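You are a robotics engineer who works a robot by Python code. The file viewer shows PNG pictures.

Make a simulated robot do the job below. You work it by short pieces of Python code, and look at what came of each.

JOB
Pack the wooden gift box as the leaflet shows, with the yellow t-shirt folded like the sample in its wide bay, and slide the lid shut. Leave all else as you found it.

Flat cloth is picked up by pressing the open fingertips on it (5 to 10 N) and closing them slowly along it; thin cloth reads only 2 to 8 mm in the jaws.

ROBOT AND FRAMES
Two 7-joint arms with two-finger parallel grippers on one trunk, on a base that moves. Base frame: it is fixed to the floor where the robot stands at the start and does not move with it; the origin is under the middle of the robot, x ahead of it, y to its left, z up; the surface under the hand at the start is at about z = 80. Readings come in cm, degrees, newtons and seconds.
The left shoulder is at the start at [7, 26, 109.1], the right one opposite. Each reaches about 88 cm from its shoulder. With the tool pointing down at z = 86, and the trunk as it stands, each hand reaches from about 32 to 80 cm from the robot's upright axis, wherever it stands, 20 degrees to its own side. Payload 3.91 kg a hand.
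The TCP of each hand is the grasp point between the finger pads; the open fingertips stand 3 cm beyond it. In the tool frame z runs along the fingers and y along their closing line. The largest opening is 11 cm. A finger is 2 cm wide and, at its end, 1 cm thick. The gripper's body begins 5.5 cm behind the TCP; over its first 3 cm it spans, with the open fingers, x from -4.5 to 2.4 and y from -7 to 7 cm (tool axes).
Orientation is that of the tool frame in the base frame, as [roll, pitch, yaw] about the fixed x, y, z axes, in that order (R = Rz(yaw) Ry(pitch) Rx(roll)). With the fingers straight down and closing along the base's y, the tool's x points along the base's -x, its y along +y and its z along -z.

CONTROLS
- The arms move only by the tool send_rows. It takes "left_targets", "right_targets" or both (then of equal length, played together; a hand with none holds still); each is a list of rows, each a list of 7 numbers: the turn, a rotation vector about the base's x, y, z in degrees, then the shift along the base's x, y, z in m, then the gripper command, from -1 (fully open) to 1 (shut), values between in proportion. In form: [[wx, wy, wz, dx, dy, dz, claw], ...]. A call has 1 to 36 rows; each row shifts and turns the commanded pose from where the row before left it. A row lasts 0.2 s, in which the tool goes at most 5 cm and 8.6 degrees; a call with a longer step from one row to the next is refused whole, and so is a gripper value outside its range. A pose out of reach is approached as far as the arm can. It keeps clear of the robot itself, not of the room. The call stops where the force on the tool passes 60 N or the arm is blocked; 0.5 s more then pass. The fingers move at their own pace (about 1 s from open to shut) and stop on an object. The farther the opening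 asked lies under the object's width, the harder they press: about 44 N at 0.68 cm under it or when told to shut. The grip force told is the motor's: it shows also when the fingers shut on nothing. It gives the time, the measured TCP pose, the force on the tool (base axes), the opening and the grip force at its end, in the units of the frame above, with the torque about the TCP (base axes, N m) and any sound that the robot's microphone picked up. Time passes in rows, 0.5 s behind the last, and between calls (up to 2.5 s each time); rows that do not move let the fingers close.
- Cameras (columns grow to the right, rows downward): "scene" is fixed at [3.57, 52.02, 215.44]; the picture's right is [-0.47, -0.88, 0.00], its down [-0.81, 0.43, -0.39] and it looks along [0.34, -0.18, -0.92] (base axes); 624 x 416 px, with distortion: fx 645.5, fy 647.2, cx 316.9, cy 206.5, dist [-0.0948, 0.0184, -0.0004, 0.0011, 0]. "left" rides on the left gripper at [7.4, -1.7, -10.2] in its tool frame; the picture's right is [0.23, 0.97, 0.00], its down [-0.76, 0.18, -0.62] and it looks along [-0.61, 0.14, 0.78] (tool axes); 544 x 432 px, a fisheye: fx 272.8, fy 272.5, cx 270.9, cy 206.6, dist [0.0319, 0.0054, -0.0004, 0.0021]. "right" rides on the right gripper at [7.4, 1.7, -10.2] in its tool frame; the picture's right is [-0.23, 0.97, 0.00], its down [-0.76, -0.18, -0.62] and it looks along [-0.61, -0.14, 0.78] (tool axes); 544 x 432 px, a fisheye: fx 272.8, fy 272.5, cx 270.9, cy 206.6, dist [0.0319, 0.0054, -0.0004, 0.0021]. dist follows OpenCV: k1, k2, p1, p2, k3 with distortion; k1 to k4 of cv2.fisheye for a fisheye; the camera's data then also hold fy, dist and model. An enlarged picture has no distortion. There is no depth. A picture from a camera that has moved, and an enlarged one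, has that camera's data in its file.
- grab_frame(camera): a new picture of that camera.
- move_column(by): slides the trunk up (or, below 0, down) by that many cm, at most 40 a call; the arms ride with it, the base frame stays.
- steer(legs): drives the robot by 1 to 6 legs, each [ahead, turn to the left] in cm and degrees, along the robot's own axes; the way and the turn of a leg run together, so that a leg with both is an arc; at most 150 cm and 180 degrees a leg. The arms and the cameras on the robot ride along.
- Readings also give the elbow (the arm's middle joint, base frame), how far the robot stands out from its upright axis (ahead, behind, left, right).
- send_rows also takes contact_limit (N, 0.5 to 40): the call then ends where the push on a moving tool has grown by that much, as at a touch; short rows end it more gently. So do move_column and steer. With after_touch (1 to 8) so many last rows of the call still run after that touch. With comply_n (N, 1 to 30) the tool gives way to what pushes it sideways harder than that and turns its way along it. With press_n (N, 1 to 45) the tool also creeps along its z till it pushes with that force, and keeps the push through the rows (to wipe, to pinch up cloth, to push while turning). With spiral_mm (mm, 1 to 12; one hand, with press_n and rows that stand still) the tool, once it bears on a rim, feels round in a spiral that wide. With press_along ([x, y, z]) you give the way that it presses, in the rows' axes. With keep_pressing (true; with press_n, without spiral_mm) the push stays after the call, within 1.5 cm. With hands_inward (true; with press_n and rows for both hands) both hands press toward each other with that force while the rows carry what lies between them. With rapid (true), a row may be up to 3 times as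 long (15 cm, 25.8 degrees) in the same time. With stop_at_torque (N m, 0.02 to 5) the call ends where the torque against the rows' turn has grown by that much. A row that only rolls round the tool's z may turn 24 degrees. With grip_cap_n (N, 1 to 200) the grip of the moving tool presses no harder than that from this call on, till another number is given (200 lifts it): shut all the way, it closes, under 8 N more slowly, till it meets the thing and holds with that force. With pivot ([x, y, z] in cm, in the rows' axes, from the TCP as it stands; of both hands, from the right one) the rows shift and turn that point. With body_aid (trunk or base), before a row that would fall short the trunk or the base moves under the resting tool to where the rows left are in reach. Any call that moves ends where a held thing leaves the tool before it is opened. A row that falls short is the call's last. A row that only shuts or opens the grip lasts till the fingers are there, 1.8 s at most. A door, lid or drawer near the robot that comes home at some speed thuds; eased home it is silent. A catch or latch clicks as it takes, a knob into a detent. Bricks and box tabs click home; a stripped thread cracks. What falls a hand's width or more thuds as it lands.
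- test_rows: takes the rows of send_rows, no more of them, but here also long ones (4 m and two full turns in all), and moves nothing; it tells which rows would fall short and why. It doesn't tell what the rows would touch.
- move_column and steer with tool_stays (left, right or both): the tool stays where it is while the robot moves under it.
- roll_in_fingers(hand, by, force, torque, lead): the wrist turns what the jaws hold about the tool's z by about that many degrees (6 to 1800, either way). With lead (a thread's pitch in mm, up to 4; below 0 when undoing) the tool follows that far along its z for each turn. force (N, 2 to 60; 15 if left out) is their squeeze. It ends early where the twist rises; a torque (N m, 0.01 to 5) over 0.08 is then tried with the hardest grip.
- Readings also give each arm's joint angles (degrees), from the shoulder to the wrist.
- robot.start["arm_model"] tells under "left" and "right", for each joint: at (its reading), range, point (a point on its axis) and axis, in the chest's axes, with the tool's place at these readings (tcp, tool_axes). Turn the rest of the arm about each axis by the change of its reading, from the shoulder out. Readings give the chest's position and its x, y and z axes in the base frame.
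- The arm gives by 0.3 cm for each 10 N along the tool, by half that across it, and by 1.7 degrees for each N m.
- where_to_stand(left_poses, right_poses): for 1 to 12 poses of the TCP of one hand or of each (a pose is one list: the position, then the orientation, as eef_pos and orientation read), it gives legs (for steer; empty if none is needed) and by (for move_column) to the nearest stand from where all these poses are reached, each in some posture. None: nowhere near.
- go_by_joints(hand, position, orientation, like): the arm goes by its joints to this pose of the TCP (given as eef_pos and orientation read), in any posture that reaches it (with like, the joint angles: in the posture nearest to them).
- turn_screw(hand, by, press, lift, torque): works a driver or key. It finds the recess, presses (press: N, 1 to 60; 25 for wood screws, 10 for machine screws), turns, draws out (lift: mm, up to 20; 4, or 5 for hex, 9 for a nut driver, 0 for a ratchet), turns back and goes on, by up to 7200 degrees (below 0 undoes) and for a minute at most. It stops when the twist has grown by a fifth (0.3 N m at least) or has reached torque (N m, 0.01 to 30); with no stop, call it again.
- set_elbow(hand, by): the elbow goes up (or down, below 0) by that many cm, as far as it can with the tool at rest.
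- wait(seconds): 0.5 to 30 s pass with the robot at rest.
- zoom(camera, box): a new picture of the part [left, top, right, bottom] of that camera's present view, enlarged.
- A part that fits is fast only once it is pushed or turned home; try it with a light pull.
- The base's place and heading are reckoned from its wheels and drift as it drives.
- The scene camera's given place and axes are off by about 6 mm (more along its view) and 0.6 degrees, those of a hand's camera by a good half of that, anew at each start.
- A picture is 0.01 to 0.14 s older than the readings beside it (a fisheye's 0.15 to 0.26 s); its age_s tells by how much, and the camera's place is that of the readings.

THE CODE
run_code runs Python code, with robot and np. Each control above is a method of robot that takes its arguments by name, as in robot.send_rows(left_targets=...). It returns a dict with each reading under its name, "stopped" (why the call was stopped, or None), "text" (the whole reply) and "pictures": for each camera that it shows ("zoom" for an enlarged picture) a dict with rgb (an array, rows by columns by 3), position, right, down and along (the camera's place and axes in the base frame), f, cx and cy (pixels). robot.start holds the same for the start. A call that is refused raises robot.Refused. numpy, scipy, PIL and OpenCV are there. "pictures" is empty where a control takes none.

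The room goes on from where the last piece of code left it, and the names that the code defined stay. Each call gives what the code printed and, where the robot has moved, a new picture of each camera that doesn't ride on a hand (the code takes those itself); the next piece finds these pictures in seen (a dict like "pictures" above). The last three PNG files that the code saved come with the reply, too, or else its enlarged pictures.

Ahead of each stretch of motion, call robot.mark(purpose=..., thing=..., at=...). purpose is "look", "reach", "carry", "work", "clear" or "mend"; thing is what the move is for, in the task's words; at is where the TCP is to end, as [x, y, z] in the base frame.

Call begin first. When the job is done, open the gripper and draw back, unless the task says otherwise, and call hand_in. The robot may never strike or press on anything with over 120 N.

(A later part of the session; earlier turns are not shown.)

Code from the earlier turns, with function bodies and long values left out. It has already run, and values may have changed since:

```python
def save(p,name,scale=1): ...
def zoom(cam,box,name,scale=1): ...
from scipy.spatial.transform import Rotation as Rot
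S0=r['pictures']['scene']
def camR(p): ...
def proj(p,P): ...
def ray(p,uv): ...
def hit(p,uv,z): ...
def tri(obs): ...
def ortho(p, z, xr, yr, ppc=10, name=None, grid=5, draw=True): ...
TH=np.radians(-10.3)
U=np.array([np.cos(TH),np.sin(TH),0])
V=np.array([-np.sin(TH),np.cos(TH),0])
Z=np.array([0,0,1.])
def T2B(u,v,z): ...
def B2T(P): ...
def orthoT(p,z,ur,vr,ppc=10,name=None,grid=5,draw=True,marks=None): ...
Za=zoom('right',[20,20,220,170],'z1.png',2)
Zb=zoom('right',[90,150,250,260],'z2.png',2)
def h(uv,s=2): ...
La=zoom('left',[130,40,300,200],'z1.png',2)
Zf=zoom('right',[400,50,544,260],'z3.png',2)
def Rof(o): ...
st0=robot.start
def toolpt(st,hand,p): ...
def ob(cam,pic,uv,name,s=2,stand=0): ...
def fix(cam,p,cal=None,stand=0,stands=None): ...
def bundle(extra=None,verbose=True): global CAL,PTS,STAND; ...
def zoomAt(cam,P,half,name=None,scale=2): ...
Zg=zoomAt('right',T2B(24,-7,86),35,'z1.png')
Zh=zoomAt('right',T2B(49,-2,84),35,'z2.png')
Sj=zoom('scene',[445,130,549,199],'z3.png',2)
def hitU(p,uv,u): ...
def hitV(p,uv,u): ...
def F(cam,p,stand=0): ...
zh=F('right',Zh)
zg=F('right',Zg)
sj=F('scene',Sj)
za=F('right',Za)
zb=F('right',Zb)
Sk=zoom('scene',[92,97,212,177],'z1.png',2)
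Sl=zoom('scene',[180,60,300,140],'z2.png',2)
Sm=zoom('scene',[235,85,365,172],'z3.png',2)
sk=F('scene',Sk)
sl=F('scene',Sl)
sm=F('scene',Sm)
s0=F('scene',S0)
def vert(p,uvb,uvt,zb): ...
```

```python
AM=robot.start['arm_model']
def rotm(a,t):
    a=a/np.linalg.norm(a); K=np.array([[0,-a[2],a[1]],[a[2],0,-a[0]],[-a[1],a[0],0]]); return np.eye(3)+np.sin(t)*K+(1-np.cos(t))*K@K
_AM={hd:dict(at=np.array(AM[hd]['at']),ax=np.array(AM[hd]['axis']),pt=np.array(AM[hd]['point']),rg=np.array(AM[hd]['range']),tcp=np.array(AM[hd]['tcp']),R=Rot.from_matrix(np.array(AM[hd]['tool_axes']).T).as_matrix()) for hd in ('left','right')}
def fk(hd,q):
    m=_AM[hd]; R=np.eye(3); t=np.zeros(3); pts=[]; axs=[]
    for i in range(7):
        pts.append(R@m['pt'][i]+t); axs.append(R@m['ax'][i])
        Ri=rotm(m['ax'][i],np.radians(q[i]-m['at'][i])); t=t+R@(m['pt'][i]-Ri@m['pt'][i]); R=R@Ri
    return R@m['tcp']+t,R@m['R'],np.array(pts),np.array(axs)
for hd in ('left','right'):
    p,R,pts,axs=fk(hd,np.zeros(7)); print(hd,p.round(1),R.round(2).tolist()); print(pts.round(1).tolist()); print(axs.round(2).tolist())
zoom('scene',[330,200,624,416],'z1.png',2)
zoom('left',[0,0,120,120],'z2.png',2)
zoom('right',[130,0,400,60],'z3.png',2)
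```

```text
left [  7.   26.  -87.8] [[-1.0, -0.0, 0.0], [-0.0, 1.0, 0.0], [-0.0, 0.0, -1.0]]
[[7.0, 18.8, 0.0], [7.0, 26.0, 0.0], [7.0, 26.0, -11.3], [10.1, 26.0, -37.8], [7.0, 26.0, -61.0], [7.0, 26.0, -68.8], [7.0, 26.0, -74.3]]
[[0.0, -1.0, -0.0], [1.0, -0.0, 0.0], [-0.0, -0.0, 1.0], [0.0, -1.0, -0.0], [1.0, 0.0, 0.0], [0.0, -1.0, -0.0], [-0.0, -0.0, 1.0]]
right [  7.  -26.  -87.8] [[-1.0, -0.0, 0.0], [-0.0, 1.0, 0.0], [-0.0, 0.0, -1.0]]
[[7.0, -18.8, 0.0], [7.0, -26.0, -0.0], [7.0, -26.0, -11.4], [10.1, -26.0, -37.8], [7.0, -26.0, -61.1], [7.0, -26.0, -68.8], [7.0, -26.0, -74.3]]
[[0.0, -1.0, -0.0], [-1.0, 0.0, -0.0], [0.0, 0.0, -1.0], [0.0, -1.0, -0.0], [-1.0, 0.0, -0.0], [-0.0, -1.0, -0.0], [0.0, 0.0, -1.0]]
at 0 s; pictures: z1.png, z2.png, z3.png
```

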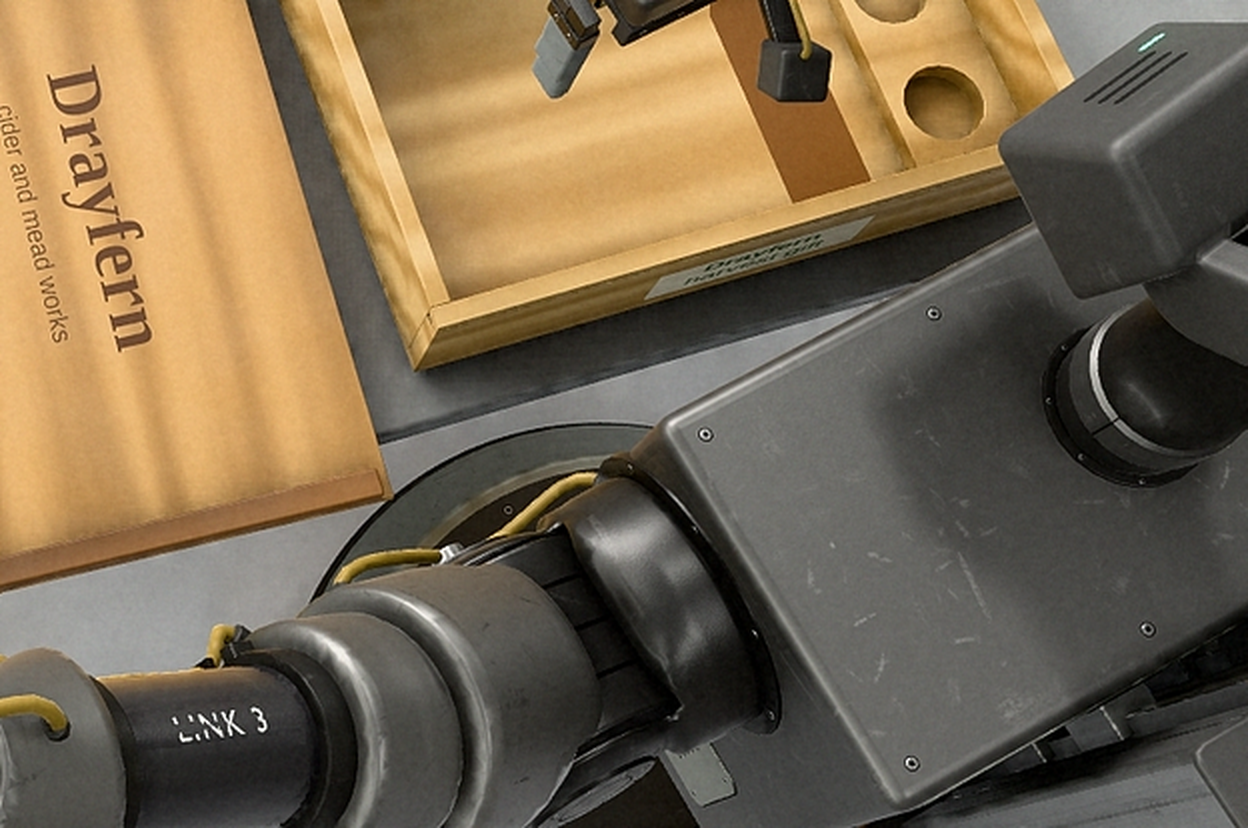

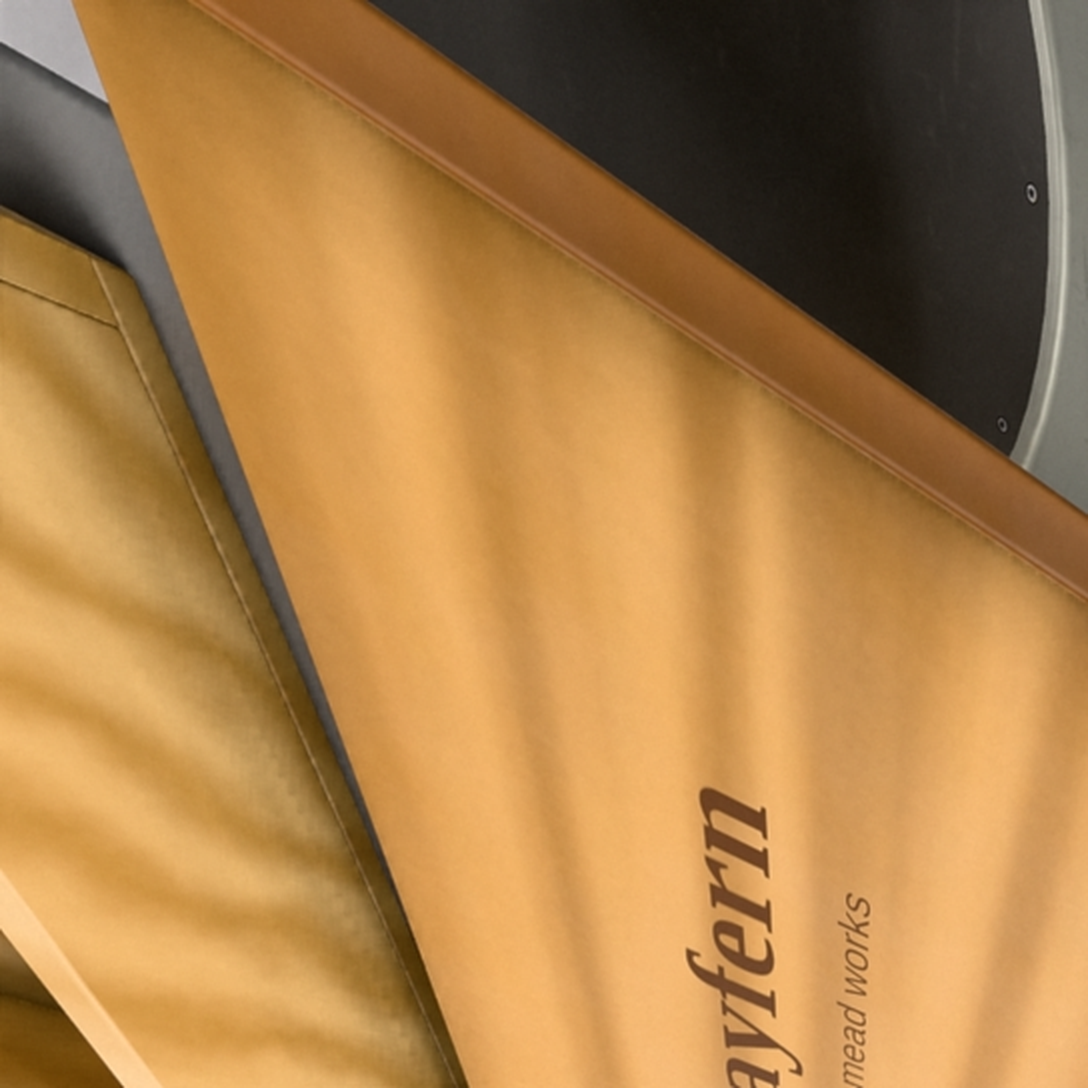

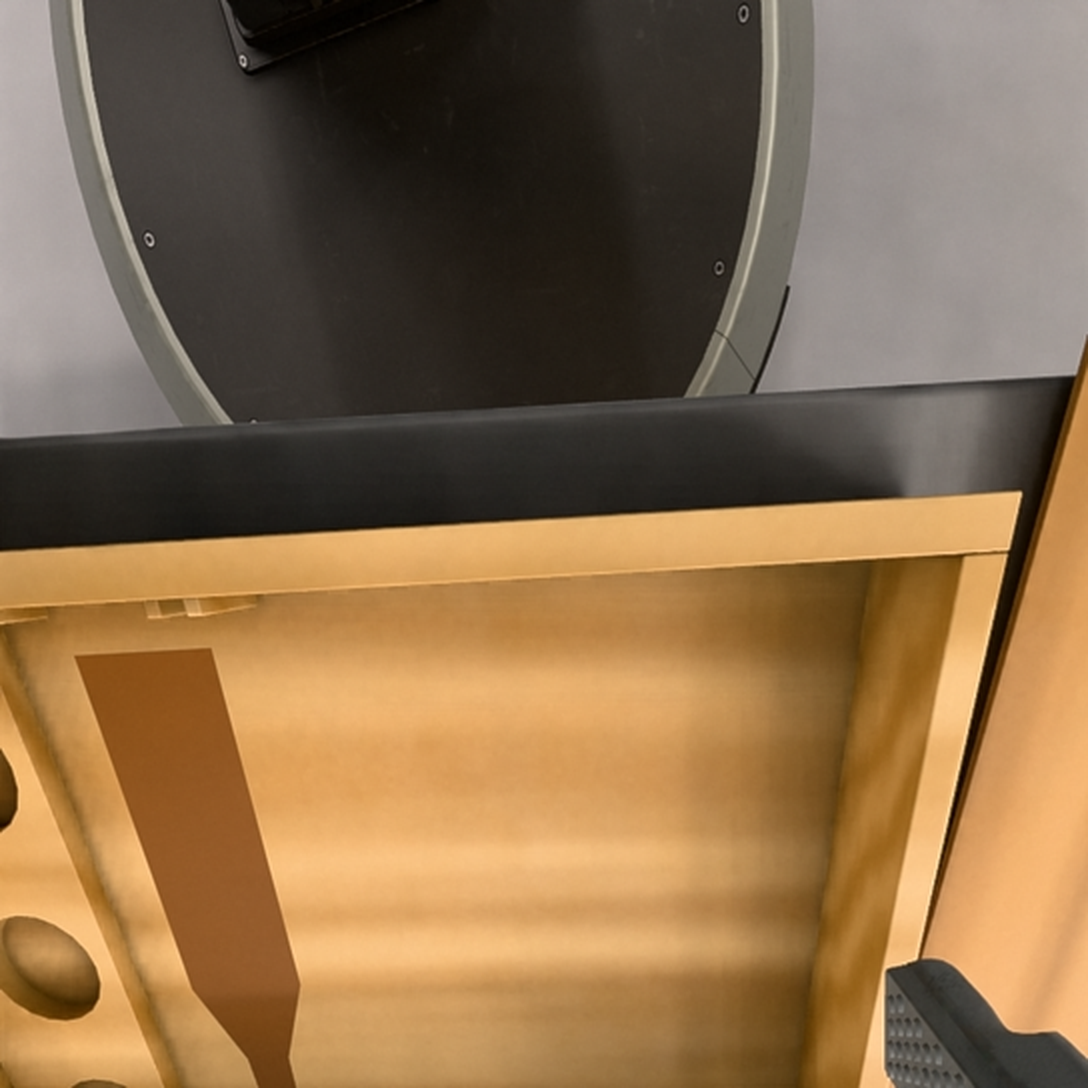

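```python
zoom('scene',[40,330,240,416],'z1.png',2)
zoom('left',[380,0,544,140],'z2.png',1.5)
zoom('left',[430,200,544,400],'z3.png',1.5)
print(B2T(hit(s0,(92,412),70)),B2T(hit(s0,(92,412),0)))
print('chest',[B2T(hit(s0,uv,z)).round(1) for uv in [(488,299),(541,390)] for z in (117,)], [hit(s0,uv,117).round(1) for uv in [(488,299),(541,390)]])
```

```text
[20.84393583 95.35796004 70.        ] [ 33.45243473 116.25180349   0.        ]
chest [array([ 12. ,  18.4, 117. ]), array([ -3.5,  15.9, 117. ])] [array([ 15.1,  16. , 117. ]), array([ -0.6,  16.3, 117. ])]
at 0 s; pictures: z1.png, z2.png, z3.png
```

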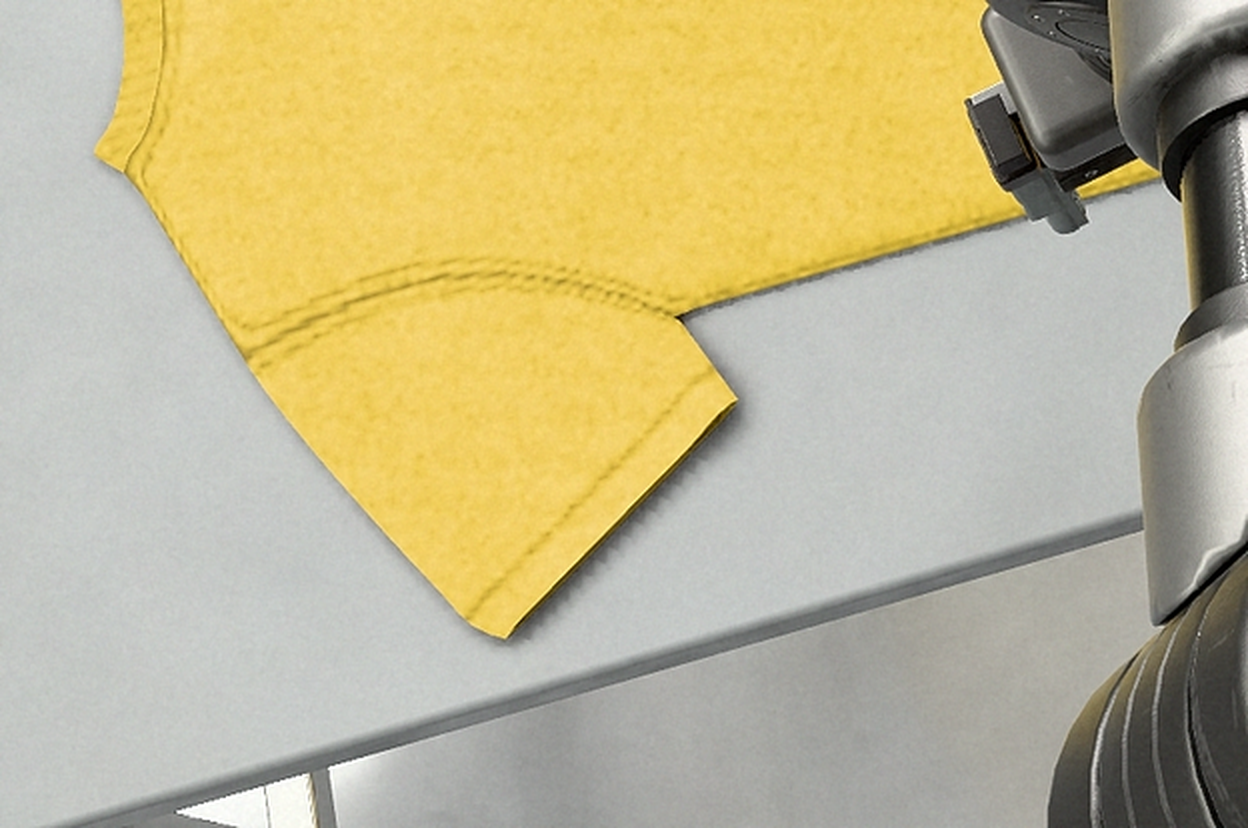

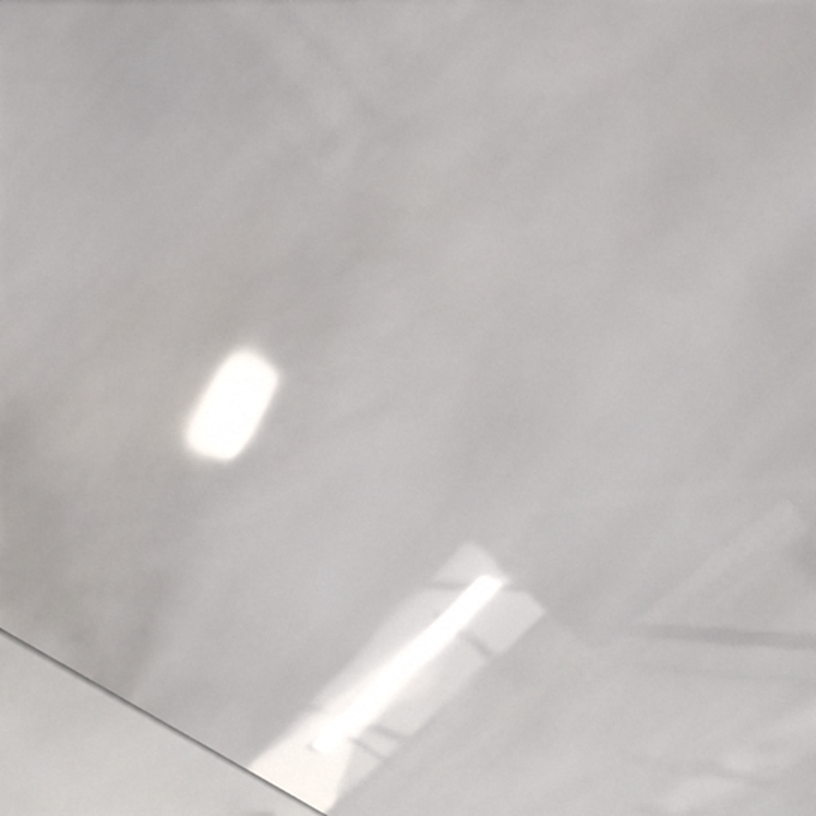

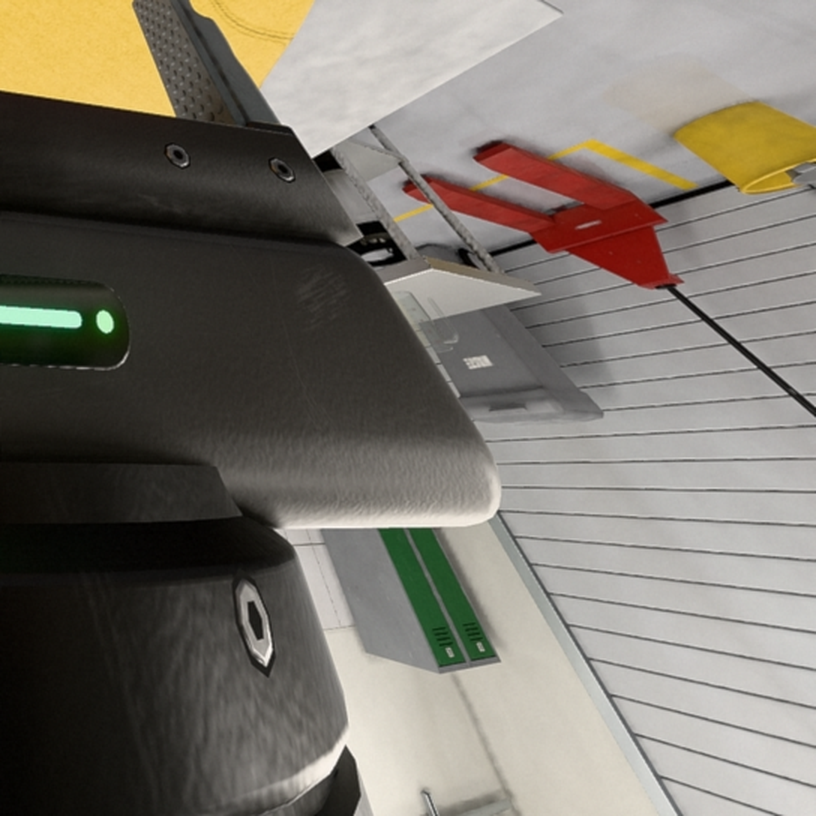

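```python
def intool(pic,uv,st,hand,x=None,y=None,z=None):
    v=ray(pic,uv); Rt=Rof(st[hand+'_orientation']); o=Rt.inv().apply(np.array(pic['position'])-np.array(st[hand+'_eef_pos'])); vt=Rt.inv().apply(v)
    k,val=[(i,a) for i,a in enumerate((x,y,z)) if a is not None][0]
    return o+vt*(val-o[k])/vt[k]
la=F('left',La); zf=F('right',Zf)
print([intool(la,h(uv),st0,'left',x=0.96).round(2).tolist() for uv in [(358,702),(322,691),(280,683),(245,693),(190,750),(145,812),(58,813),(0,868)]])
print([intool(zf,h(uv),st0,'right',x=0.96).round(2).tolist() for uv in [(50,655),(100,657),(200,760),(312,872),(190,912)]])
print([intool(zf,h(uv),st0,'right',x=1.3).round(2).tolist() for uv in [(350,873),(200,897),(435,965)]])
MT=np.array([U,V,Z]).T   # table->base
def ori(a,c):
    # a: tool z (table frame); c: side on which the camera sits (tool +x), table frame -> base rotation
    a=np.array(a,float); a/=np.linalg.norm(a); c=np.array(c,float); c-=a*(c@a); c/=np.linalg.norm(c)
    return MT@np.array([c,np.cross(a,c),a]).T
def ik(hd,P,R,q0,iters=60,margin=3,bias=None):
    m=_AM[hd]; q=np.array(q0,float); lo=m['rg'][:,0]+margin; hi=m['rg'][:,1]-margin
    for it in range(iters):
        p,Rc,pts,axs=fk(hd,q)
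        e=np.concatenate([(P-p),Rot.from_matrix(R@Rc.T).as_rotvec()*20])
        if np.linalg.norm(e)<0.02 and (bias is None or it>8): break
        J=np.vstack([np.cross(axs,p-pts).T,axs.T*20])
        act=np.ones(7)
        for _ in range(3):
            Ja=J*act; Ji=Ja.T@np.linalg.inv(Ja@Ja.T+np.eye(6)*0.5)
            dq=Ji@e
            if bias is not None and it<iters-15:
                mid=(lo+hi)/2; g=-bias*((q-mid)/((hi-lo)/2))**5
                dq=dq+(np.eye(7)-Ji@Ja)@(g*act)
            bad=((q<=lo+1e-6)&(dq<0))|((q>=hi-1e-6)&(dq>0))
            if not (bad&(act>0)).any(): break
            act[bad]=0
        dq=np.degrees(dq); dq*=min(1,20/max(np.abs(dq).max(),1e-9)); q=np.clip(q+dq,lo,hi)
    p,Rc,pts,axs=fk(hd,q); err=np.linalg.norm(np.concatenate([(P-p),Rot.from_matrix(R@Rc.T).as_rotvec()*20]))
    return q,err
def chest(stand):
    u,v,hdg,zc=stand; Rc=Rot.from_rotvec([0,0,np.radians(hdg)+TH]).as_matrix(); return T2B(u,v,zc),Rc
rng=np.random.default_rng(0)
def marg(hd,q):
    rg=_AM[hd]['rg']; return np.min(np.minimum(q-rg[:,0],rg[:,1]-q))
def solve(hd,stand,PT,R,n=10):
    c,Rc=chest(stand); P=Rc.T@(T2B(*PT)-c); Rl=Rc.T@R; out=[]
    rg=_AM[hd]['rg']
    for i in range(n):
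        q0=rg[:,0]+(rg[:,1]-rg[:,0])*(0.15+0.7*rng.random(7))
        q,err=ik(hd,P,Rl,q0,bias=0.3)
        if err<0.2: out.append((round(marg(hd,q)),q.round().tolist(),B2T(Rc@fk(hd,q)[2][3]+c).round().tolist()))
    return sorted(out,reverse=True)
import time
t=time.time(); print(solve('right',(12,58,15,109),(78.4,67,87.5),ori((0,0,-1),(0,-1,0)))); print(time.time()-t)
```

```text
[[0.96, -5.5, 2.59], [0.96, -5.85, 2.66], [0.96, -6.23, 2.64], [0.96, -6.42, 2.3], [0.96, -6.44, 1.09], [0.96, -6.35, 0.0], [0.96, -6.89, -0.25], [0.96, -6.9, -1.11]]
[[0.96, 6.41, 0.04], [0.96, 6.91, -0.25], [0.96, 6.86, -2.61], [0.96, 6.86, -4.42], [0.96, 5.72, -4.66]]
[[1.3, 6.82, -4.81], [1.3, 5.66, -4.81], [1.3, 6.75, -5.83]]
[(15, [106.0, -8.0, -132.0, 46.0, -67.0, 42.0, 71.0], [59.0, 51.0, 117.0]), (15, [105.0, -8.0, -131.0, 44.0, -69.0, 40.0, 69.0], [59.0, 51.0, 117.0])]
0.12799787521362305
at 0 s; pictures: none, as the robot has not moved
```

```python
dn=(0,0,-1)
def tilt(az,t): # tool z pointing down, leaning by t deg so that fingers point toward azimuth az
    return (np.sin(np.radians(t))*np.cos(np.radians(az)),np.sin(np.radians(t))*np.sin(np.radians(az)),-np.cos(np.radians(t)))
def az(a): return (np.cos(np.radians(a)),np.sin(np.radians(a)),0)
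poses={
 'divFar c-V':((78.4,67,88),ori(dn,az(-90))),'divFar c+V':((78.4,67,88),ori(dn,az(90))),
 'slot2 c-U':((36.4,-11,88),ori(dn,az(180))),'slot2 c+U':((36.4,-11,88),ori(dn,az(0))),
 'bot cUp':((75.6,48.2,100),ori(az(15),(0,0,1))),'bot cDn':((75.6,48.2,100),ori(az(15),(0,0,-1))),
 'botUp@box cUp':((30,-7.3,101),ori(az(0),(0,0,1))),'botUp@box cDn':((30,-7.3,101),ori(az(0),(0,0,-1))),
 'bot45 cUp':((41,-7.3,97),ori(tilt(0,45),(1,0,1))),'bot45 cDn':((41,-7.3,97),ori(tilt(0,45),(-1,0,-1))),
 'botEnd c+U':((44.7,-7.3,85),ori(dn,az(0))),'botEnd c-U':((44.7,-7.3,85),ori(dn,az(180))),
 'jarA':((75.2,30.5,87),ori(dn,az(180))),
 'jarC c+V':((31,-41.5,86),ori(tilt(-85,25),az(95))),'well c+V':((28.5,-15.4,87.5),ori(tilt(-90,25),az(90)))}
for stand in [(14,53,15,109),(12,52,20,109),(14,55,5,109)]:
    print(stand)
    for k,(P,R) in poses.items():
        s=solve('right',stand,P,R,14); print('  ',k,s[:1])
zz=zoom('right',[130,0,400,60],'t.png'); zz=F('right',zz)
for zb_ in (20,25,30): print(zb_,[hit(zz,h(uv),zb_).round(1) for uv in [(245,72),(440,0),(50,0),(815,50)]])
```

```text
(14, 53, 15, 109)
   divFar c-V [(7, [106.0, -16.0, -138.0, 40.0, -64.0, 49.0, 76.0], [58.0, 51.0, 117.0])]
   divFar c+V [(8, [106.0, -15.0, -139.0, 42.0, -62.0, 49.0, -102.0], [58.0, 50.0, 117.0])]
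   slot2 c-U [(27, [134.0, 48.0, 78.0, 115.0, 57.0, 16.0, 114.0], [51.0, 5.0, 126.0])]
   slot2 c+U [(29, [137.0, 48.0, 78.0, 115.0, 55.0, 16.0, -67.0], [50.0, 5.0, 126.0])]
   bot cUp [(11, [98.0, 38.0, -108.0, 133.0, -44.0, -95.0, -32.0], [63.0, 17.0, 112.0])]
   bot cDn [(11, [87.0, 40.0, -92.0, 133.0, -56.0, -95.0, 148.0], [63.0, 16.0, 107.0])]
   botUp@box cUp [(11, [-55.0, 6.0, 119.0, 116.0, -61.0, 42.0, -115.0], [-1.0, 15.0, 89.0])]
   botUp@box cDn [(12, [-54.0, 7.0, 121.0, 116.0, -64.0, 41.0, 65.0], [-0.0, 15.0, 88.0])]
   bot45 cUp [(7, [6.0, 140.0, -125.0, 126.0, 64.0, 16.0, -83.0], [30.0, 3.0, 136.0])]
   bot45 cDn []
   botEnd c+U [(27, [137.0, 41.0, 97.0, 117.0, 40.0, 13.0, -57.0], [52.0, 8.0, 128.0])]
   botEnd c-U [(26, [139.0, 41.0, 98.0, 118.0, 37.0, 14.0, 122.0], [51.0, 8.0, 129.0])]
   jarA [(8, [112.0, 45.0, -118.0, 97.0, -76.0, 14.0, 155.0], [60.0, 13.0, 118.0])]
   jarC c+V [(29, [69.0, 118.0, -102.0, 46.0, -52.0, 14.0, 129.0], [23.0, -8.0, 114.0])]
   well c+V []
(12, 52, 20, 109)
   divFar c-V [(10, [105.0, -10.0, -137.0, 40.0, -66.0, 47.0, 74.0], [58.0, 51.0, 116.0])]
   divFar c+V [(9, [106.0, -10.0, -138.0, 41.0, -64.0, 48.0, -104.0], [58.0, 50.0, 117.0])]
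   slot2 c-U [(13, [-14.0, 134.0, -105.0, 116.0, 26.0, 20.0, 108.0], [42.0, 4.0, 133.0])]
   slot2 c+U [(25, [137.0, 52.0, 72.0, 114.0, 59.0, 16.0, -65.0], [51.0, 5.0, 125.0])]
   bot cUp [(11, [91.0, 45.0, -98.0, 133.0, -53.0, -95.0, -31.0], [63.0, 17.0, 109.0])]
   bot cDn [(11, [26.0, 11.0, -30.0, 133.0, 59.0, -59.0, -31.0], [47.0, 31.0, 77.0])]
   botUp@box cUp [(11, [-55.0, 3.0, 123.0, 115.0, -62.0, 42.0, -115.0], [-1.0, 15.0, 89.0])]
   botUp@box cDn [(11, [-55.0, 3.0, 123.0, 115.0, -62.0, 42.0, 65.0], [-1.0, 15.0, 89.0])]
   bot45 cUp [(6, [11.0, 141.0, -130.0, 125.0, 62.0, 16.0, -83.0], [29.0, 3.0, 136.0])]
   bot45 cDn [(4, [14.0, 143.0, -129.0, 125.0, 57.0, 17.0, 97.0], [27.0, 4.0, 137.0])]
   botEnd c+U [(28, [129.0, 44.0, 90.0, 116.0, 53.0, 12.0, -55.0], [56.0, 10.0, 125.0])]
   botEnd c-U [(18, [40.0, 129.0, -80.0, 116.0, -49.0, 13.0, 105.0], [26.0, -4.0, 126.0])]
   jarA [(12, [113.0, -11.0, 119.0, 99.0, 62.0, 19.0, -157.0], [59.0, 46.0, 123.0])]
   jarC c+V [(24, [-26.0, 56.0, 122.0, 56.0, 2.0, -91.0, -4.0], [29.0, -4.0, 93.0])]
   well c+V [(3, [108.0, 65.0, 74.0, 124.0, 81.0, -18.0, -169.0], [51.0, 1.0, 114.0])]
(14, 55, 5, 109)
   divFar c-V []
   divFar c+V []
   slot2 c-U [(23, [147.0, 38.0, 100.0, 114.0, 29.0, 21.0, 115.0], [41.0, 5.0, 132.0])]
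   slot2 c+U [(26, [125.0, 37.0, 91.0, 113.0, 58.0, 17.0, -59.0], [49.0, 7.0, 125.0])]
   bot cUp []
   bot cDn [(20, [44.0, 20.0, -61.0, 124.0, 60.0, -60.0, -3.0], [50.0, 21.0, 84.0])]
   botUp@box cUp [(18, [-48.0, 19.0, 112.0, 119.0, -63.0, 35.0, -112.0], [-2.0, 12.0, 87.0])]
   botUp@box cDn [(18, [-48.0, 19.0, 113.0, 119.0, -64.0, 34.0, 68.0], [-2.0, 12.0, 86.0])]
   bot45 cUp [(10, [91.0, 137.0, -73.0, 125.0, -59.0, 12.0, -89.0], [0.0, -1.0, 109.0])]
   bot45 cDn [(12, [98.0, 135.0, -72.0, 125.0, -67.0, 11.0, 91.0], [1.0, -1.0, 106.0])]
   botEnd c+U [(31, [125.0, 30.0, 107.0, 113.0, 47.0, 15.0, -49.0], [51.0, 11.0, 126.0])]
   botEnd c-U [(30, [15.0, 117.0, -46.0, 112.0, -53.0, 14.0, 107.0], [25.0, -5.0, 124.0])]
   jarA [(12, [110.0, 30.0, -120.0, 85.0, -72.0, 19.0, 148.0], [57.0, 16.0, 119.0])]
   jarC c+V [(32, [18.0, 65.0, 74.0, 44.0, 52.0, -82.0, -47.0], [31.0, -5.0, 97.0])]
   well c+V [(8, [123.0, 42.0, 87.0, 124.0, 53.0, -15.0, -164.0], [47.0, 4.0, 123.0])]
20 [array([ -7.3, -12.5,  20. ]), array([-7. ,  2.1, 20. ]), array([-13.1, -24.3,  20. ]), array([ 1. , 27.5, 20. ])]
25 [array([ -5.6, -11.6,  25. ]), array([-5.4,  2.2, 25. ]), array([-11.2, -22.8,  25. ]), array([ 2.2, 26.3, 25. ])]
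30 [array([ -4. , -10.8,  30. ]), array([-3.8,  2.3, 30. ]), array([ -9.3, -21.4,  30. ]), array([ 3.4, 25.1, 30. ])]
at 0 s; pictures: t.png
```

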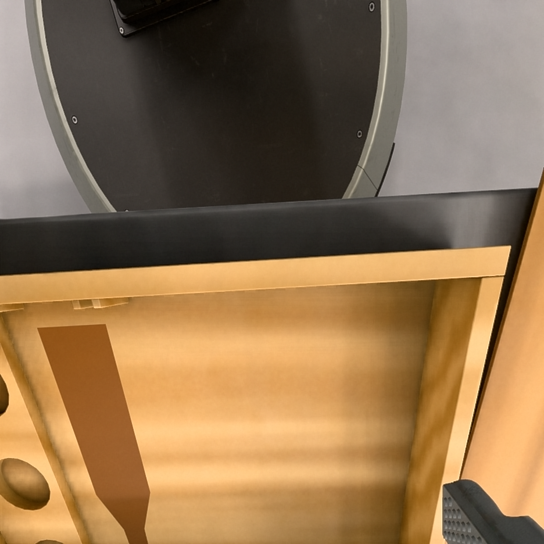

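```python
from scipy.spatial.transform import Slerp
def interp(wps,dl=4,da=8):
    out=[wps[0]]
    for (P0,R0_),(P1,R1) in zip(wps[:-1],wps[1:]):
        P0=np.array(P0,float);P1=np.array(P1,float); rv=Rot.from_matrix(R1@R0_.T).as_rotvec()
        n=int(max(1,np.ceil(np.linalg.norm(P1-P0)/dl),np.ceil(np.degrees(np.linalg.norm(rv))/da)))
        for i in range(1,n+1): out.append((P0+(P1-P0)*i/n,Rot.from_rotvec(rv*i/n).as_matrix()@R0_))
    return out
def boxdist(p,lo,hi): return np.linalg.norm(np.maximum(0,np.maximum(np.array(lo)-p,p-np.array(hi))),axis=-1)
def selfd(hd,q):
    p,R,pts,_=fk(hd,q); s=np.array([pts[2]*0.4+pts[3]*0.6,pts[3],pts[3]*0.5+pts[5]*0.5,pts[5],pts[6],p-R[:,2]*6])
    return min(boxdist(s,(-8,-16,-10),(15,16,8)).min(),boxdist(s,(-24,-11,-90),(-7,11,60)).min(),boxdist(s,(-3,-12,8),(16,12,36)).min())-5.5
def track(hd,stand,wps,q0):
    c,Rc=chest(stand); q=np.array(q0,float); log=[]
    for PT,R in interp(wps):
        q,err=ik(hd,Rc.T@(T2B(*PT)-c),Rc.T@R,q,iters=25,margin=1,bias=0.06)
        el=B2T(Rc@fk(hd,q)[2][3]+c)
        log.append((err,marg(hd,q),el[2],selfd(hd,q),q.copy(),PT))
    return log
def summ(log): return dict(err=round(max(l[0] for l in log),1),marg=round(min(l[1] for l in log)),elz=round(min(l[2] for l in log)),self=round(min(l[3] for l in log)))
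def startpose(hd,stand,st):
    c,Rc=chest(stand); p,R,_,_=fk(hd,st[hd+'_joint angles']); return (B2T(Rc@p+c),Rc@R)
def seq_div(t):
    Rp=ori(tilt(90,t),az(90)); Rs=ori(tilt(0,t),az(0))
    return [((74,67,97),Rp),((74,67,88),Rp),((74,67,98),Rp),((55,30,99),ori(tilt(45,t),az(45))),((36.4,-3.6,98),Rs),((36.4,-3.6,88),Rs),((36.4,-3.6,98),Rs),((55,30,99),ori(tilt(45,t),az(45))),((78.4,67,97),Rp),((78.4,67,88),Rp),((78.4,67,98),Rp),((55,30,99),ori(tilt(45,t),az(45))),((36.4,-11,98),Rs),((36.4,-11,88),Rs),((36.4,-11,98),Rs)]
def seq_bot(a,tb):
    Rb=ori(az(a),(0,0,1)); Rt=ori(tilt(0,tb),(1,0,1))
    return [((66,48,101),Rb),((75.6,48.2,100),Rb),((75.6,48.2,108),Rb),((58,25,112),ori(tilt(a/2,(90+tb)/2),(1,0,1))),((42,-7.3,108),Rt),((42,-7.3,97),Rt),((44.7,-7.3,85),ori(dn,az(0))),((44.7,-7.3,97),ori(dn,az(0)))]
t=time.time()
for stand in [(14,53,15,109),(14,53,15,122),(14,55,5,115),(14,55,5,125),(10,55,10,120),(8,48,25,120),(5,58,10,115)]:
    wp=[startpose('right',stand,st0)]+seq_div(20)
    l1=track('right',stand,wp,st0['right_joint angles'])
    l2=track('right',stand,[wp[-1]]+seq_bot(15,45),l1[-1][4])
    print(stand,summ(l1),summ(l2))
print(time.time()-t)
```

```text
(14, 53, 15, 109) {'err': np.float64(37.2), 'marg': 1, 'elz': 116, 'self': 10} {'err': np.float64(35.4), 'marg': 1, 'elz': 97, 'self': 14}
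(14, 53, 15, 122) {'err': np.float64(20.2), 'marg': 1, 'elz': 120, 'self': 10} {'err': np.float64(22.3), 'marg': 1, 'elz': 92, 'self': 22}
(14, 55, 5, 115) {'err': np.float64(32.5), 'marg': 1, 'elz': 117, 'self': 10} {'err': np.float64(29.6), 'marg': 1, 'elz': 77, 'self': 7}
(14, 55, 5, 125) {'err': np.float64(28.4), 'marg': 1, 'elz': 120, 'self': 10} {'err': np.float64(7.7), 'marg': 1, 'elz': 88, 'self': 6}
(10, 55, 10, 120) {'err': np.float64(23.3), 'marg': 1, 'elz': 119, 'self': 10} {'err': np.float64(6.7), 'marg': 1, 'elz': 83, 'self': 8}
(8, 48, 25, 120) {'err': np.float64(16.8), 'marg': 1, 'elz': 118, 'self': 10} {'err': np.float64(20.8), 'marg': 1, 'elz': 90, 'self': 22}
(5, 58, 10, 115) {'err': np.float64(29.5), 'marg': 1, 'elz': 113, 'self': 10} {'err': np.float64(2.9), 'marg': 1, 'elz': 79, 'self': 13}
4.494250535964966
at 0 s; pictures: none, as the robot has not moved
```

```python
def rows_from(P0,R0_,wps,claw=-1):
    rows=[]; P=np.array(P0,float); R=R0_
    for w in wps:
        P1=np.array(w[0],float); R1=w[1]; g=w[2] if len(w)>2 else claw
        rv=Rot.from_matrix(R1@R.T).as_rotvec(degrees=True)
        rows.append([float(a) for a in list(rv)+list((P1-P)/100)+[g]]); P=P1; R=R1
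    return rows
def mimic(hd,stand,wps,st):
    c,Rc=chest(stand); c0=np.array(st['chest position']); Rc0=np.array(st['chest axes']).T
    w=[(Rc0@(Rc.T@(T2B(*P)-c))+c0,Rc0@Rc.T@R) for P,R in wps]
    rows=rows_from(st[hd+'_eef_pos'],Rof(st[hd+'_orientation']).as_matrix(),w)
    return robot.test_rows(**{hd+'_targets':rows})
s=seq_div(20)
r=mimic('right',(14,53,15,109),s[:11],st0); print(r['text']); print([k for k in r])
r=mimic('right',(14,53,15,122),s[:11],st0); print(r['text'])
```

```text
right hand would fall short: row 4, 5, 6, 7, 8, 9 (row 4: joint 4 at its end (1 is at the shoulder); short by 8.7 cm and 9.0 degrees; another posture of the arm reaches the last pose; with body_aid the robot looks for a place from which the rows are in reach)
['stopped', 'text', 'right hand would fall short', 'pictures']
right hand would fall short: row 4, 5, 6, 7, 8, 9 (row 4: joint 4 at its end (1 is at the shoulder); short by 8.9 cm and 10.0 degrees; another posture of the arm reaches the last pose; with body_aid the robot looks for a place from which the rows are in reach)
at 0 s; pictures: scene
```

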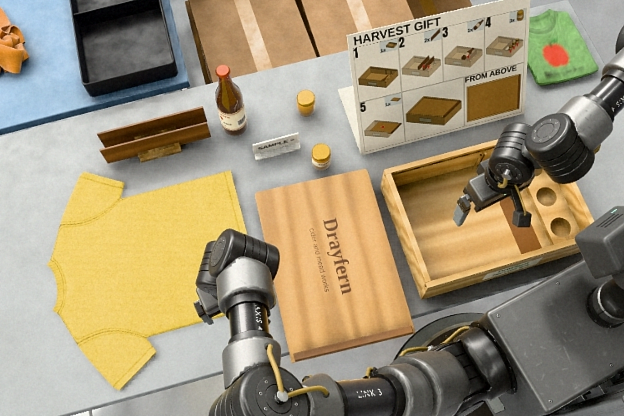

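```python
def seq_div(t,mid=(57,28,99),c0=90):
    Rp=ori(tilt(90,t),az(c0)); Rs=ori(tilt(0,t),az(c0-90)); Rm=ori(tilt(45,t),az(c0-45))
    return [((74,67,97),Rp),((74,67,88),Rp),((74,67,98),Rp),(mid,Rm),((36.4,-3.6,98),Rs),((36.4,-3.6,88),Rs),((36.4,-3.6,98),Rs),(mid,Rm),((78.4,67,97),Rp),((78.4,67,88),Rp),((78.4,67,98),Rp),(mid,Rm),((36.4,-11,98),Rs),((36.4,-11,88),Rs)]
def short(r): 
    t=r['text']; return t[:150].replace('\n',' ')
t0=time.time()
for stand in [(14,55,10,115),(14,55,10,130),(14,58,15,135),(12,55,15,122),(10,60,20,125)]:
  for t in (0,15):
    s=seq_div(t); s=s[8:]
    r=mimic('right',stand,s,st0); print(stand,t,short(r))
print(time.time()-t0)
```

```text
(14, 55, 10, 115) 0 right hand would fall short: row 5, 6 (row 5: joint 3, 4, 5 at its end (1 is at the shoulder); short by 31.9 cm and 33.0 degrees; another posture of t
(14, 55, 10, 115) 15 right hand would fall short: row 5, 6 (row 5: joint 3, 4 at its end (1 is at the shoulder); short by 43.4 cm and 44.0 degrees; another posture of the 
(14, 55, 10, 130) 0 right hand would fall short: row 2, 3 (row 2: joint 2, 3 at its end (1 is at the shoulder); short by 9.0 cm and 0.0 degrees; another posture of the ar
(14, 55, 10, 130) 15 every row is in reach
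(14, 58, 15, 135) 0 every row is in reach
(14, 58, 15, 135) 15 every row is in reach
(12, 55, 15, 122) 0 right hand would fall short: row 5, 6 (row 5: joint 3, 4, 5 at its end (1 is at the shoulder); short by 33.5 cm and 34.0 degrees; another posture of t
(12, 55, 15, 122) 15 right hand would fall short: row 5, 6 (row 5: joint 3, 4 at its end (1 is at the shoulder); short by 42.0 cm and 43.0 degrees; another posture of the 
(10, 60, 20, 125) 0 right hand would fall short: row 5, 6 (row 5: joint 3, 5 at its end (1 is at the shoulder); short by 40.6 cm and 41.0 degrees; another posture of the 
(10, 60, 20, 125) 15 every row is in reach
6.859232664108276
at 0 s; pictures: scene
```

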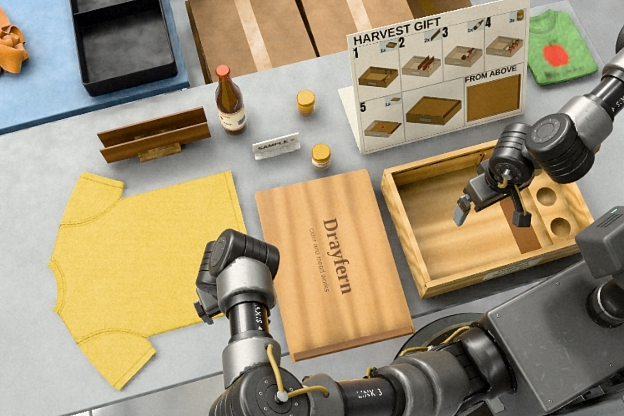

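```python
def seq_bot(a,tb,tp=90):
    Rb=ori(tilt(a,tp),(0,0,1)); Rt=ori(tilt(0,tb),(1,0,1)); 
    ax=np.array(az(a))
    return [((50,20,100),ori(tilt(0,40),(1,0,1))),(np.array((75.6,48.2,100))-9*ax,Rb),((75.6,48.2,100),Rb),((75.6,48.2,108),Rb),((60,25,111),ori(tilt(a/2,(90+tb)/2),(1,0,1))),((42,-7.3,109),Rt),((42,-7.3,97),Rt),((44.7,-7.3,85),ori(dn,az(0))),((44.7,-7.3,97),ori(dn,az(0)))]
def seq_jar():
    Rd=ori(dn,az(90)); Rc_=ori(tilt(-90,25),az(90))
    return [((50,20,100),ori(dn,az(30))),((75.2,30.5,86),ori(dn,az(90))),((58,22,98),Rd),((44,-15.4,98),Rd),((44,-15.4,87),Rd),((36.3,-15.4,98),Rd),((31,-38,94),Rc_),((31,-41.5,86),Rc_),((28.5,-15.4,96),Rc_),((28.5,-15.4,87),Rc_)]
for stand in [(14,58,15,135),(14,54,15,135),(14,54,10,130),(12,54,20,130),(16,54,10,133)]:
    print(stand)
    print('  div',short(mimic('right',stand,seq_div(10)[8:],st0)))
    for tb in (20,45,65): print('  bot',tb,short(mimic('right',stand,seq_bot(15,tb),st0)))
    print('  jar',short(mimic('right',stand,seq_jar(),st0)))
```

```text
(14, 58, 15, 135)
  div every row is in reach
  bot 20 right hand would fall short: row 1, 2, 3, 4, 5, 6, 7, 8, 9 (row 1: joint 5, 7 at its end (1 is at the shoulder); short by 44.0 cm and 124.0 degrees; a
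  bot 45 right hand would fall short: row 1, 2, 3, 4, 5, 6, 7, 8, 9 (row 1: joint 5, 7 at its end (1 is at the shoulder); short by 44.0 cm and 124.0 degrees; a
  bot 65 right hand would fall short: row 1, 2, 3, 4, 5, 6, 7, 8, 9 (row 1: joint 5, 7 at its end (1 is at the shoulder); short by 44.0 cm and 124.0 degrees; a
  jar right hand would fall short: row 1, 2, 3, 4, 5, 6, 7, 8, 9, 10 (row 1: joint 4 at its end (1 is at the shoulder); short by 42.7 cm and 120.0 degrees; 
(14, 54, 15, 135)
  div every row is in reach
  bot 20 right hand would fall short: row 1, 2, 3, 4, 5, 6, 7, 8, 9 (row 1: joint 5, 7 at its end (1 is at the shoulder); short by 42.2 cm and 126.0 degrees; a
  bot 45 right hand would fall short: row 1, 2, 3, 4, 5, 6, 7, 8, 9 (row 1: joint 5, 7 at its end (1 is at the shoulder); short by 42.2 cm and 126.0 degrees; a
  bot 65 right hand would fall short: row 1, 2, 3, 4, 5, 6, 7, 8, 9 (row 1: joint 5, 7 at its end (1 is at the shoulder); short by 42.2 cm and 126.0 degrees; a
  jar right hand would fall short: row 1, 2, 8 (row 1: joint 4 at its end (1 is at the shoulder); short by 38.6 cm and 115.0 degrees; another posture of the
(14, 54, 10, 130)
  div every row is in reach
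  bot 20 right hand would fall short: row 1, 2, 3, 4, 5, 6, 7, 8, 9 (row 1: joint 7 at its end (1 is at the shoulder); short by 40.2 cm and 136.0 degrees; anot
  bot 45 right hand would fall short: row 1, 2, 3, 4, 5, 6, 7, 8, 9 (row 1: joint 7 at its end (1 is at the shoulder); short by 40.2 cm and 136.0 degrees; anot
  bot 65 right hand would fall short: row 1, 2, 3, 4, 5, 6, 7, 8, 9 (row 1: joint 7 at its end (1 is at the shoulder); short by 40.2 cm and 136.0 degrees; anot
  jar right hand would fall short: row 1, 2 (row 1: joint 3, 4 at its end (1 is at the shoulder); short by 31.8 cm and 101.0 degrees; another posture of the
(12, 54, 20, 130)
  div every row is in reach
  bot 20 right hand would fall short: row 1, 2, 3, 4, 5, 6, 7, 8, 9 (row 1: joint 5, 7 at its end (1 is at the shoulder); short by 41.6 cm and 122.0 degrees; a
  bot 45 right hand would fall short: row 1, 2, 3, 4, 5, 6, 7, 8, 9 (row 1: joint 5, 7 at its end (1 is at the shoulder); short by 41.6 cm and 122.0 degrees; a
  bot 65 right hand would fall short: row 1, 2, 3, 4, 5, 6, 7, 8, 9 (row 1: joint 5, 7 at its end (1 is at the shoulder); short by 41.6 cm and 122.0 degrees; a
  jar right hand would fall short: row 1, 2, 3, 4, 5, 6, 7, 8, 9, 10 (row 1: joint 4 at its end (1 is at the shoulder); short by 39.4 cm and 121.0 degrees; 
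(16, 54, 10, 133)
  div every row is in reach
  bot 20 right hand would fall short: row 1, 2, 3, 4, 5, 6, 7, 8, 9 (row 1: joint 5, 7 at its end (1 is at the shoulder); short by 40.7 cm and 134.0 degrees; a
  bot 45 right hand would fall short: row 1, 2, 3, 4, 5, 6, 7, 8, 9 (row 1: joint 5, 7 at its end (1 is at the shoulder); short by 40.7 cm and 134.0 degrees; a
  bot 65 right hand would fall short: row 1, 2, 3, 4, 5, 6, 7, 8, 9 (row 1: joint 5, 7 at its end (1 is at the shoulder); short by 40.7 cm and 134.0 degrees; a
  jar right hand would fall short: row 1, 2, 8 (row 1: joint 3, 4 at its end (1 is at the shoulder); short by 33.6 cm and 104.0 degrees; another posture of
at 0 s; pictures: scene
```

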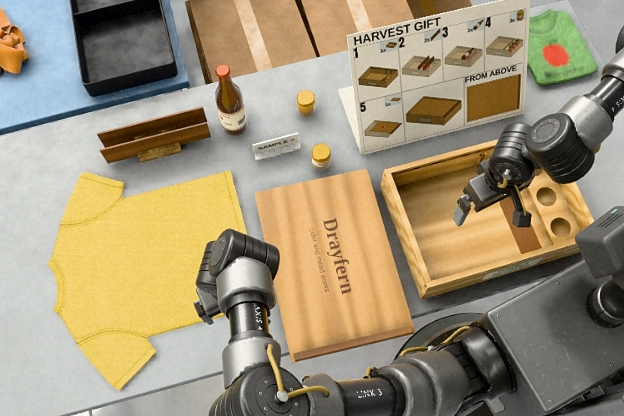

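```python
def pre(t=10):
    s=seq_div(t); return [s[0],s[3],s[4]]
for stand in [(14,58,15,135),(14,54,15,135),(14,54,10,130),(12,54,20,130),(16,54,10,133)]:
    print(stand)
    for tb in (20,45,65): print('  bot',tb,short(mimic('right',stand,pre()+seq_bot(15,tb),st0)))
    print('  jar',short(mimic('right',stand,pre()+seq_jar(),st0)))
```

```text
(14, 58, 15, 135)
  bot 20 right hand would fall short: row 4, 5, 6, 7, 8, 9 (row 4: joint 3, 4 at its end (1 is at the shoulder); short by 2.4 cm and 2.0 degrees; another postu
  bot 45 right hand would fall short: row 4, 5, 6, 7, 8, 9 (row 4: joint 3, 4 at its end (1 is at the shoulder); short by 2.4 cm and 2.0 degrees; another postu
  bot 65 right hand would fall short: row 4, 5, 6, 7, 8, 9 (row 4: joint 3, 4 at its end (1 is at the shoulder); short by 2.4 cm and 2.0 degrees; another postu
  jar right hand would fall short: row 11, 12 (row 11: joint 7 at its end (1 is at the shoulder); short by 8.5 cm and 0.0 degrees; another posture of the ar
(14, 54, 15, 135)
  bot 20 right hand would fall short: row 4, 5, 6, 7, 8, 9 (row 4: joint 4 at its end (1 is at the shoulder); short by 8.9 cm and 10.0 degrees; another posture
  bot 45 right hand would fall short: row 4, 5, 6, 7, 8, 9 (row 4: joint 4 at its end (1 is at the shoulder); short by 8.9 cm and 10.0 degrees; another posture
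  bot 65 right hand would fall short: row 4, 5, 6, 7, 8, 9 (row 4: joint 4 at its end (1 is at the shoulder); short by 8.9 cm and 10.0 degrees; another posture
  jar right hand would fall short: row 11 (row 11: joint 7 at its end (1 is at the shoulder); short by 3.4 cm and 0.0 degrees; another posture of the arm re
(14, 54, 10, 130)
  bot 20 right hand would fall short: row 3, 4, 5, 6, 7, 8, 9 (row 3: joint 3, 4 at its end (1 is at the shoulder); short by 24.8 cm and 29.0 degrees; another 
  bot 45 right hand would fall short: row 3, 4, 5, 6, 7, 8, 9 (row 3: joint 3, 4 at its end (1 is at the shoulder); short by 24.8 cm and 29.0 degrees; another 
  bot 65 right hand would fall short: row 3, 4, 5, 6, 7, 8, 9 (row 3: joint 3, 4 at its end (1 is at the shoulder); short by 24.8 cm and 29.0 degrees; another 
  jar right hand would fall short: row 3, 5, 6 (row 3: joint 3, 4 at its end (1 is at the shoulder); short by 24.8 cm and 29.0 degrees; another posture of t
(12, 54, 20, 130)
  bot 20 right hand would fall short: row 3, 4, 5, 6, 7, 8, 9 (row 3: joint 3, 4 at its end (1 is at the shoulder); short by 31.7 cm and 38.0 degrees; another 
  bot 45 right hand would fall short: row 3, 4, 5, 6, 7, 8, 9 (row 3: joint 3, 4 at its end (1 is at the shoulder); short by 31.7 cm and 38.0 degrees; another 
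  bot 65 right hand would fall short: row 3, 4, 5, 6, 7, 8, 9 (row 3: joint 3, 4 at its end (1 is at the shoulder); short by 31.7 cm and 38.0 degrees; another 
  jar right hand would fall short: row 3, 4, 5, 6, 11 (row 3: joint 3, 4 at its end (1 is at the shoulder); short by 31.7 cm and 38.0 degrees; another postu
(16, 54, 10, 133)
  bot 20 right hand would fall short: row 4, 5, 6, 7, 8, 9 (row 4: joint 4 at its end (1 is at the shoulder); short by 13.4 cm and 15.0 degrees; another postur
  bot 45 right hand would fall short: row 4, 5, 6, 7, 8, 9 (row 4: joint 4 at its end (1 is at the shoulder); short by 13.4 cm and 15.0 degrees; another postur
  bot 65 right hand would fall short: row 4, 5, 6, 7, 8, 9 (row 4: joint 4 at its end (1 is at the shoulder); short by 13.4 cm and 15.0 degrees; another postur
  jar right hand would fall short: row 4, 5, 6, 11 (row 4: joint 4 at its end (1 is at the shoulder); short by 10.7 cm and 13.0 degrees; another posture of
at 0 s; pictures: scene
```

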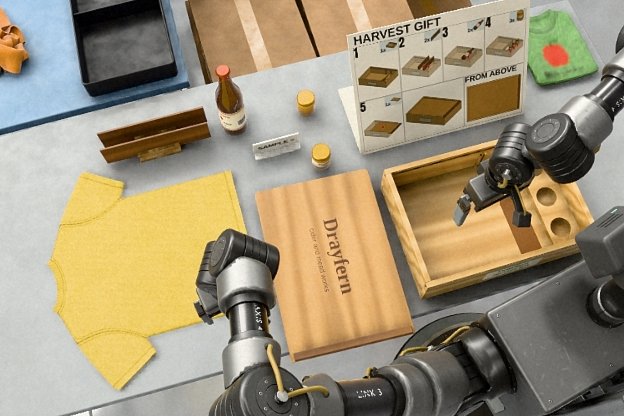

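```python
def brief(r):
    print('stopped:',r['stopped'],'| t',r.get('time'))
    for hd in ('left','right'):
        if hd+'_eef_pos' in r: print(hd,'T',B2T(r[hd+'_eef_pos']).round(2),'ori',r[hd+'_orientation'],'F',r[hd+'_wrist_force'],'M',r[hd+'_ft_torque'],'w',r[hd+'_width'],'g',r[hd+'_grasp_force'],'q',r[hd+'_joint angles'],'el',B2T(r[hd+'_elbow']).round())
    if 'robot x, y, heading' in r:
        x,y,hh=r['robot x, y, heading']; print('base T',B2T([x,y,0])[:2].round(2),round(hh-np.degrees(TH),2),'chest z',r['chest position'][2])
    known=set(st0.keys()); 
    for k in r:
        if k not in known: print('  ',k,':',r[k])
def mark(purpose,thing,PT): robot.mark(purpose=purpose,thing=thing,at=[float(round(a,1)) for a in T2B(*PT)])
mark('reach','divider',(74,67,97))
r=robot.move_column(by=26); brief(r)
r=robot.steer(legs=[[0,81.7],[36.9,0],[27.4,-77]]); brief(r); ST=r
print(r['text'][:300])
```

```text
stopped: None | t 3.6
left T [ 27.44  57.09 126.5 ] ori [-179.8, -0.3, -179.8] F [-0.1, 0.2, -0.1] M [-0.03, 0.0, 0.0] w 11.01 g 0.1 q [-7.8, 129.7, 4.1, 116.9, -65.2, 32.1, 128.5] el [  3.  57. 159.]
right T [ 30.7    7.95 132.71] ori [180.0, 0.0, 180.0] F [-0.1, 0.1, -0.2] M [-0.02, 0.0, -0.01] w 11.01 g 0.1 q [134.8, -0.1, -86.5, 116.0, -69.0, 40.6, -144.6] el [ 37. -16. 162.]
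base T [ 0.17 -0.3 ] 10.3 chest z 135.11
stopped: None | t 12.9
left T [ 36.4  116.67 126.59] ori [-179.8, -0.2, -175.6] F [0.0, 0.1, 0.1] M [-0.02, 0.01, 0.0] w 11.01 g 0.1 q [-7.8, 129.7, 4.2, 116.9, -65.3, 32.2, 128.6] el [ 13. 114. 159.]
right T [ 43.23  67.93 132.88] ori [-180.0, 0.1, -175.8] F [-0.2, 0.1, -0.1] M [0.0, -0.02, 0.0] w 11.01 g 0.0 q [134.9, -0.1, -86.4, 115.9, -69.1, 40.8, -144.7] el [ 52.  44. 162.]
base T [13.37 57.79] 14.5 chest z 135.11
time: 12.9
left_eef_pos: [56.67, 108.28, 126.59]
left_orientation: [-179.8, -0.2, -175.6]
left_wrist_force: [0.0, 0.1, 0.1]
left_ft_torque: [-0.02, 0.01, 0.0]
left_width: 11.01
left_grasp_force: 0.1
left_joint angles: [-7.8, 129.7, 4.2, 116.9, -65.3, 32.2, 128.6]
left_elbow: [32.8, 110.2, 158.8]
rig
at 13 s; pictures: scene
```

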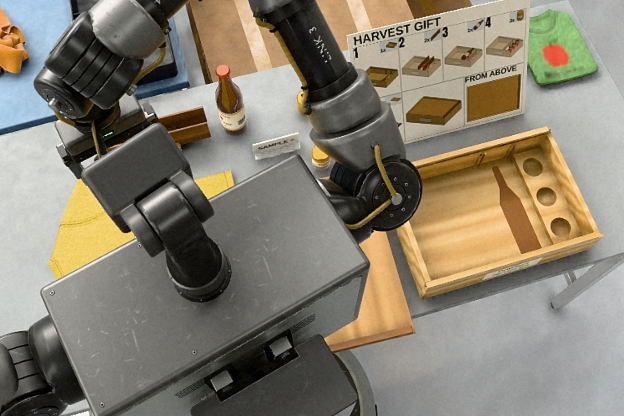

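```python
g=robot.grab_frame(camera='right')['pictures']['right']; save(g,'r.png',2)
Sn=zoom('scene',[470,118,574,187],'z1.png',2)
So=zoom('scene',[515,195,619,264],'z2.png',2)
```

```text
at 13 s; pictures: r.png, z1.png, z2.png
```

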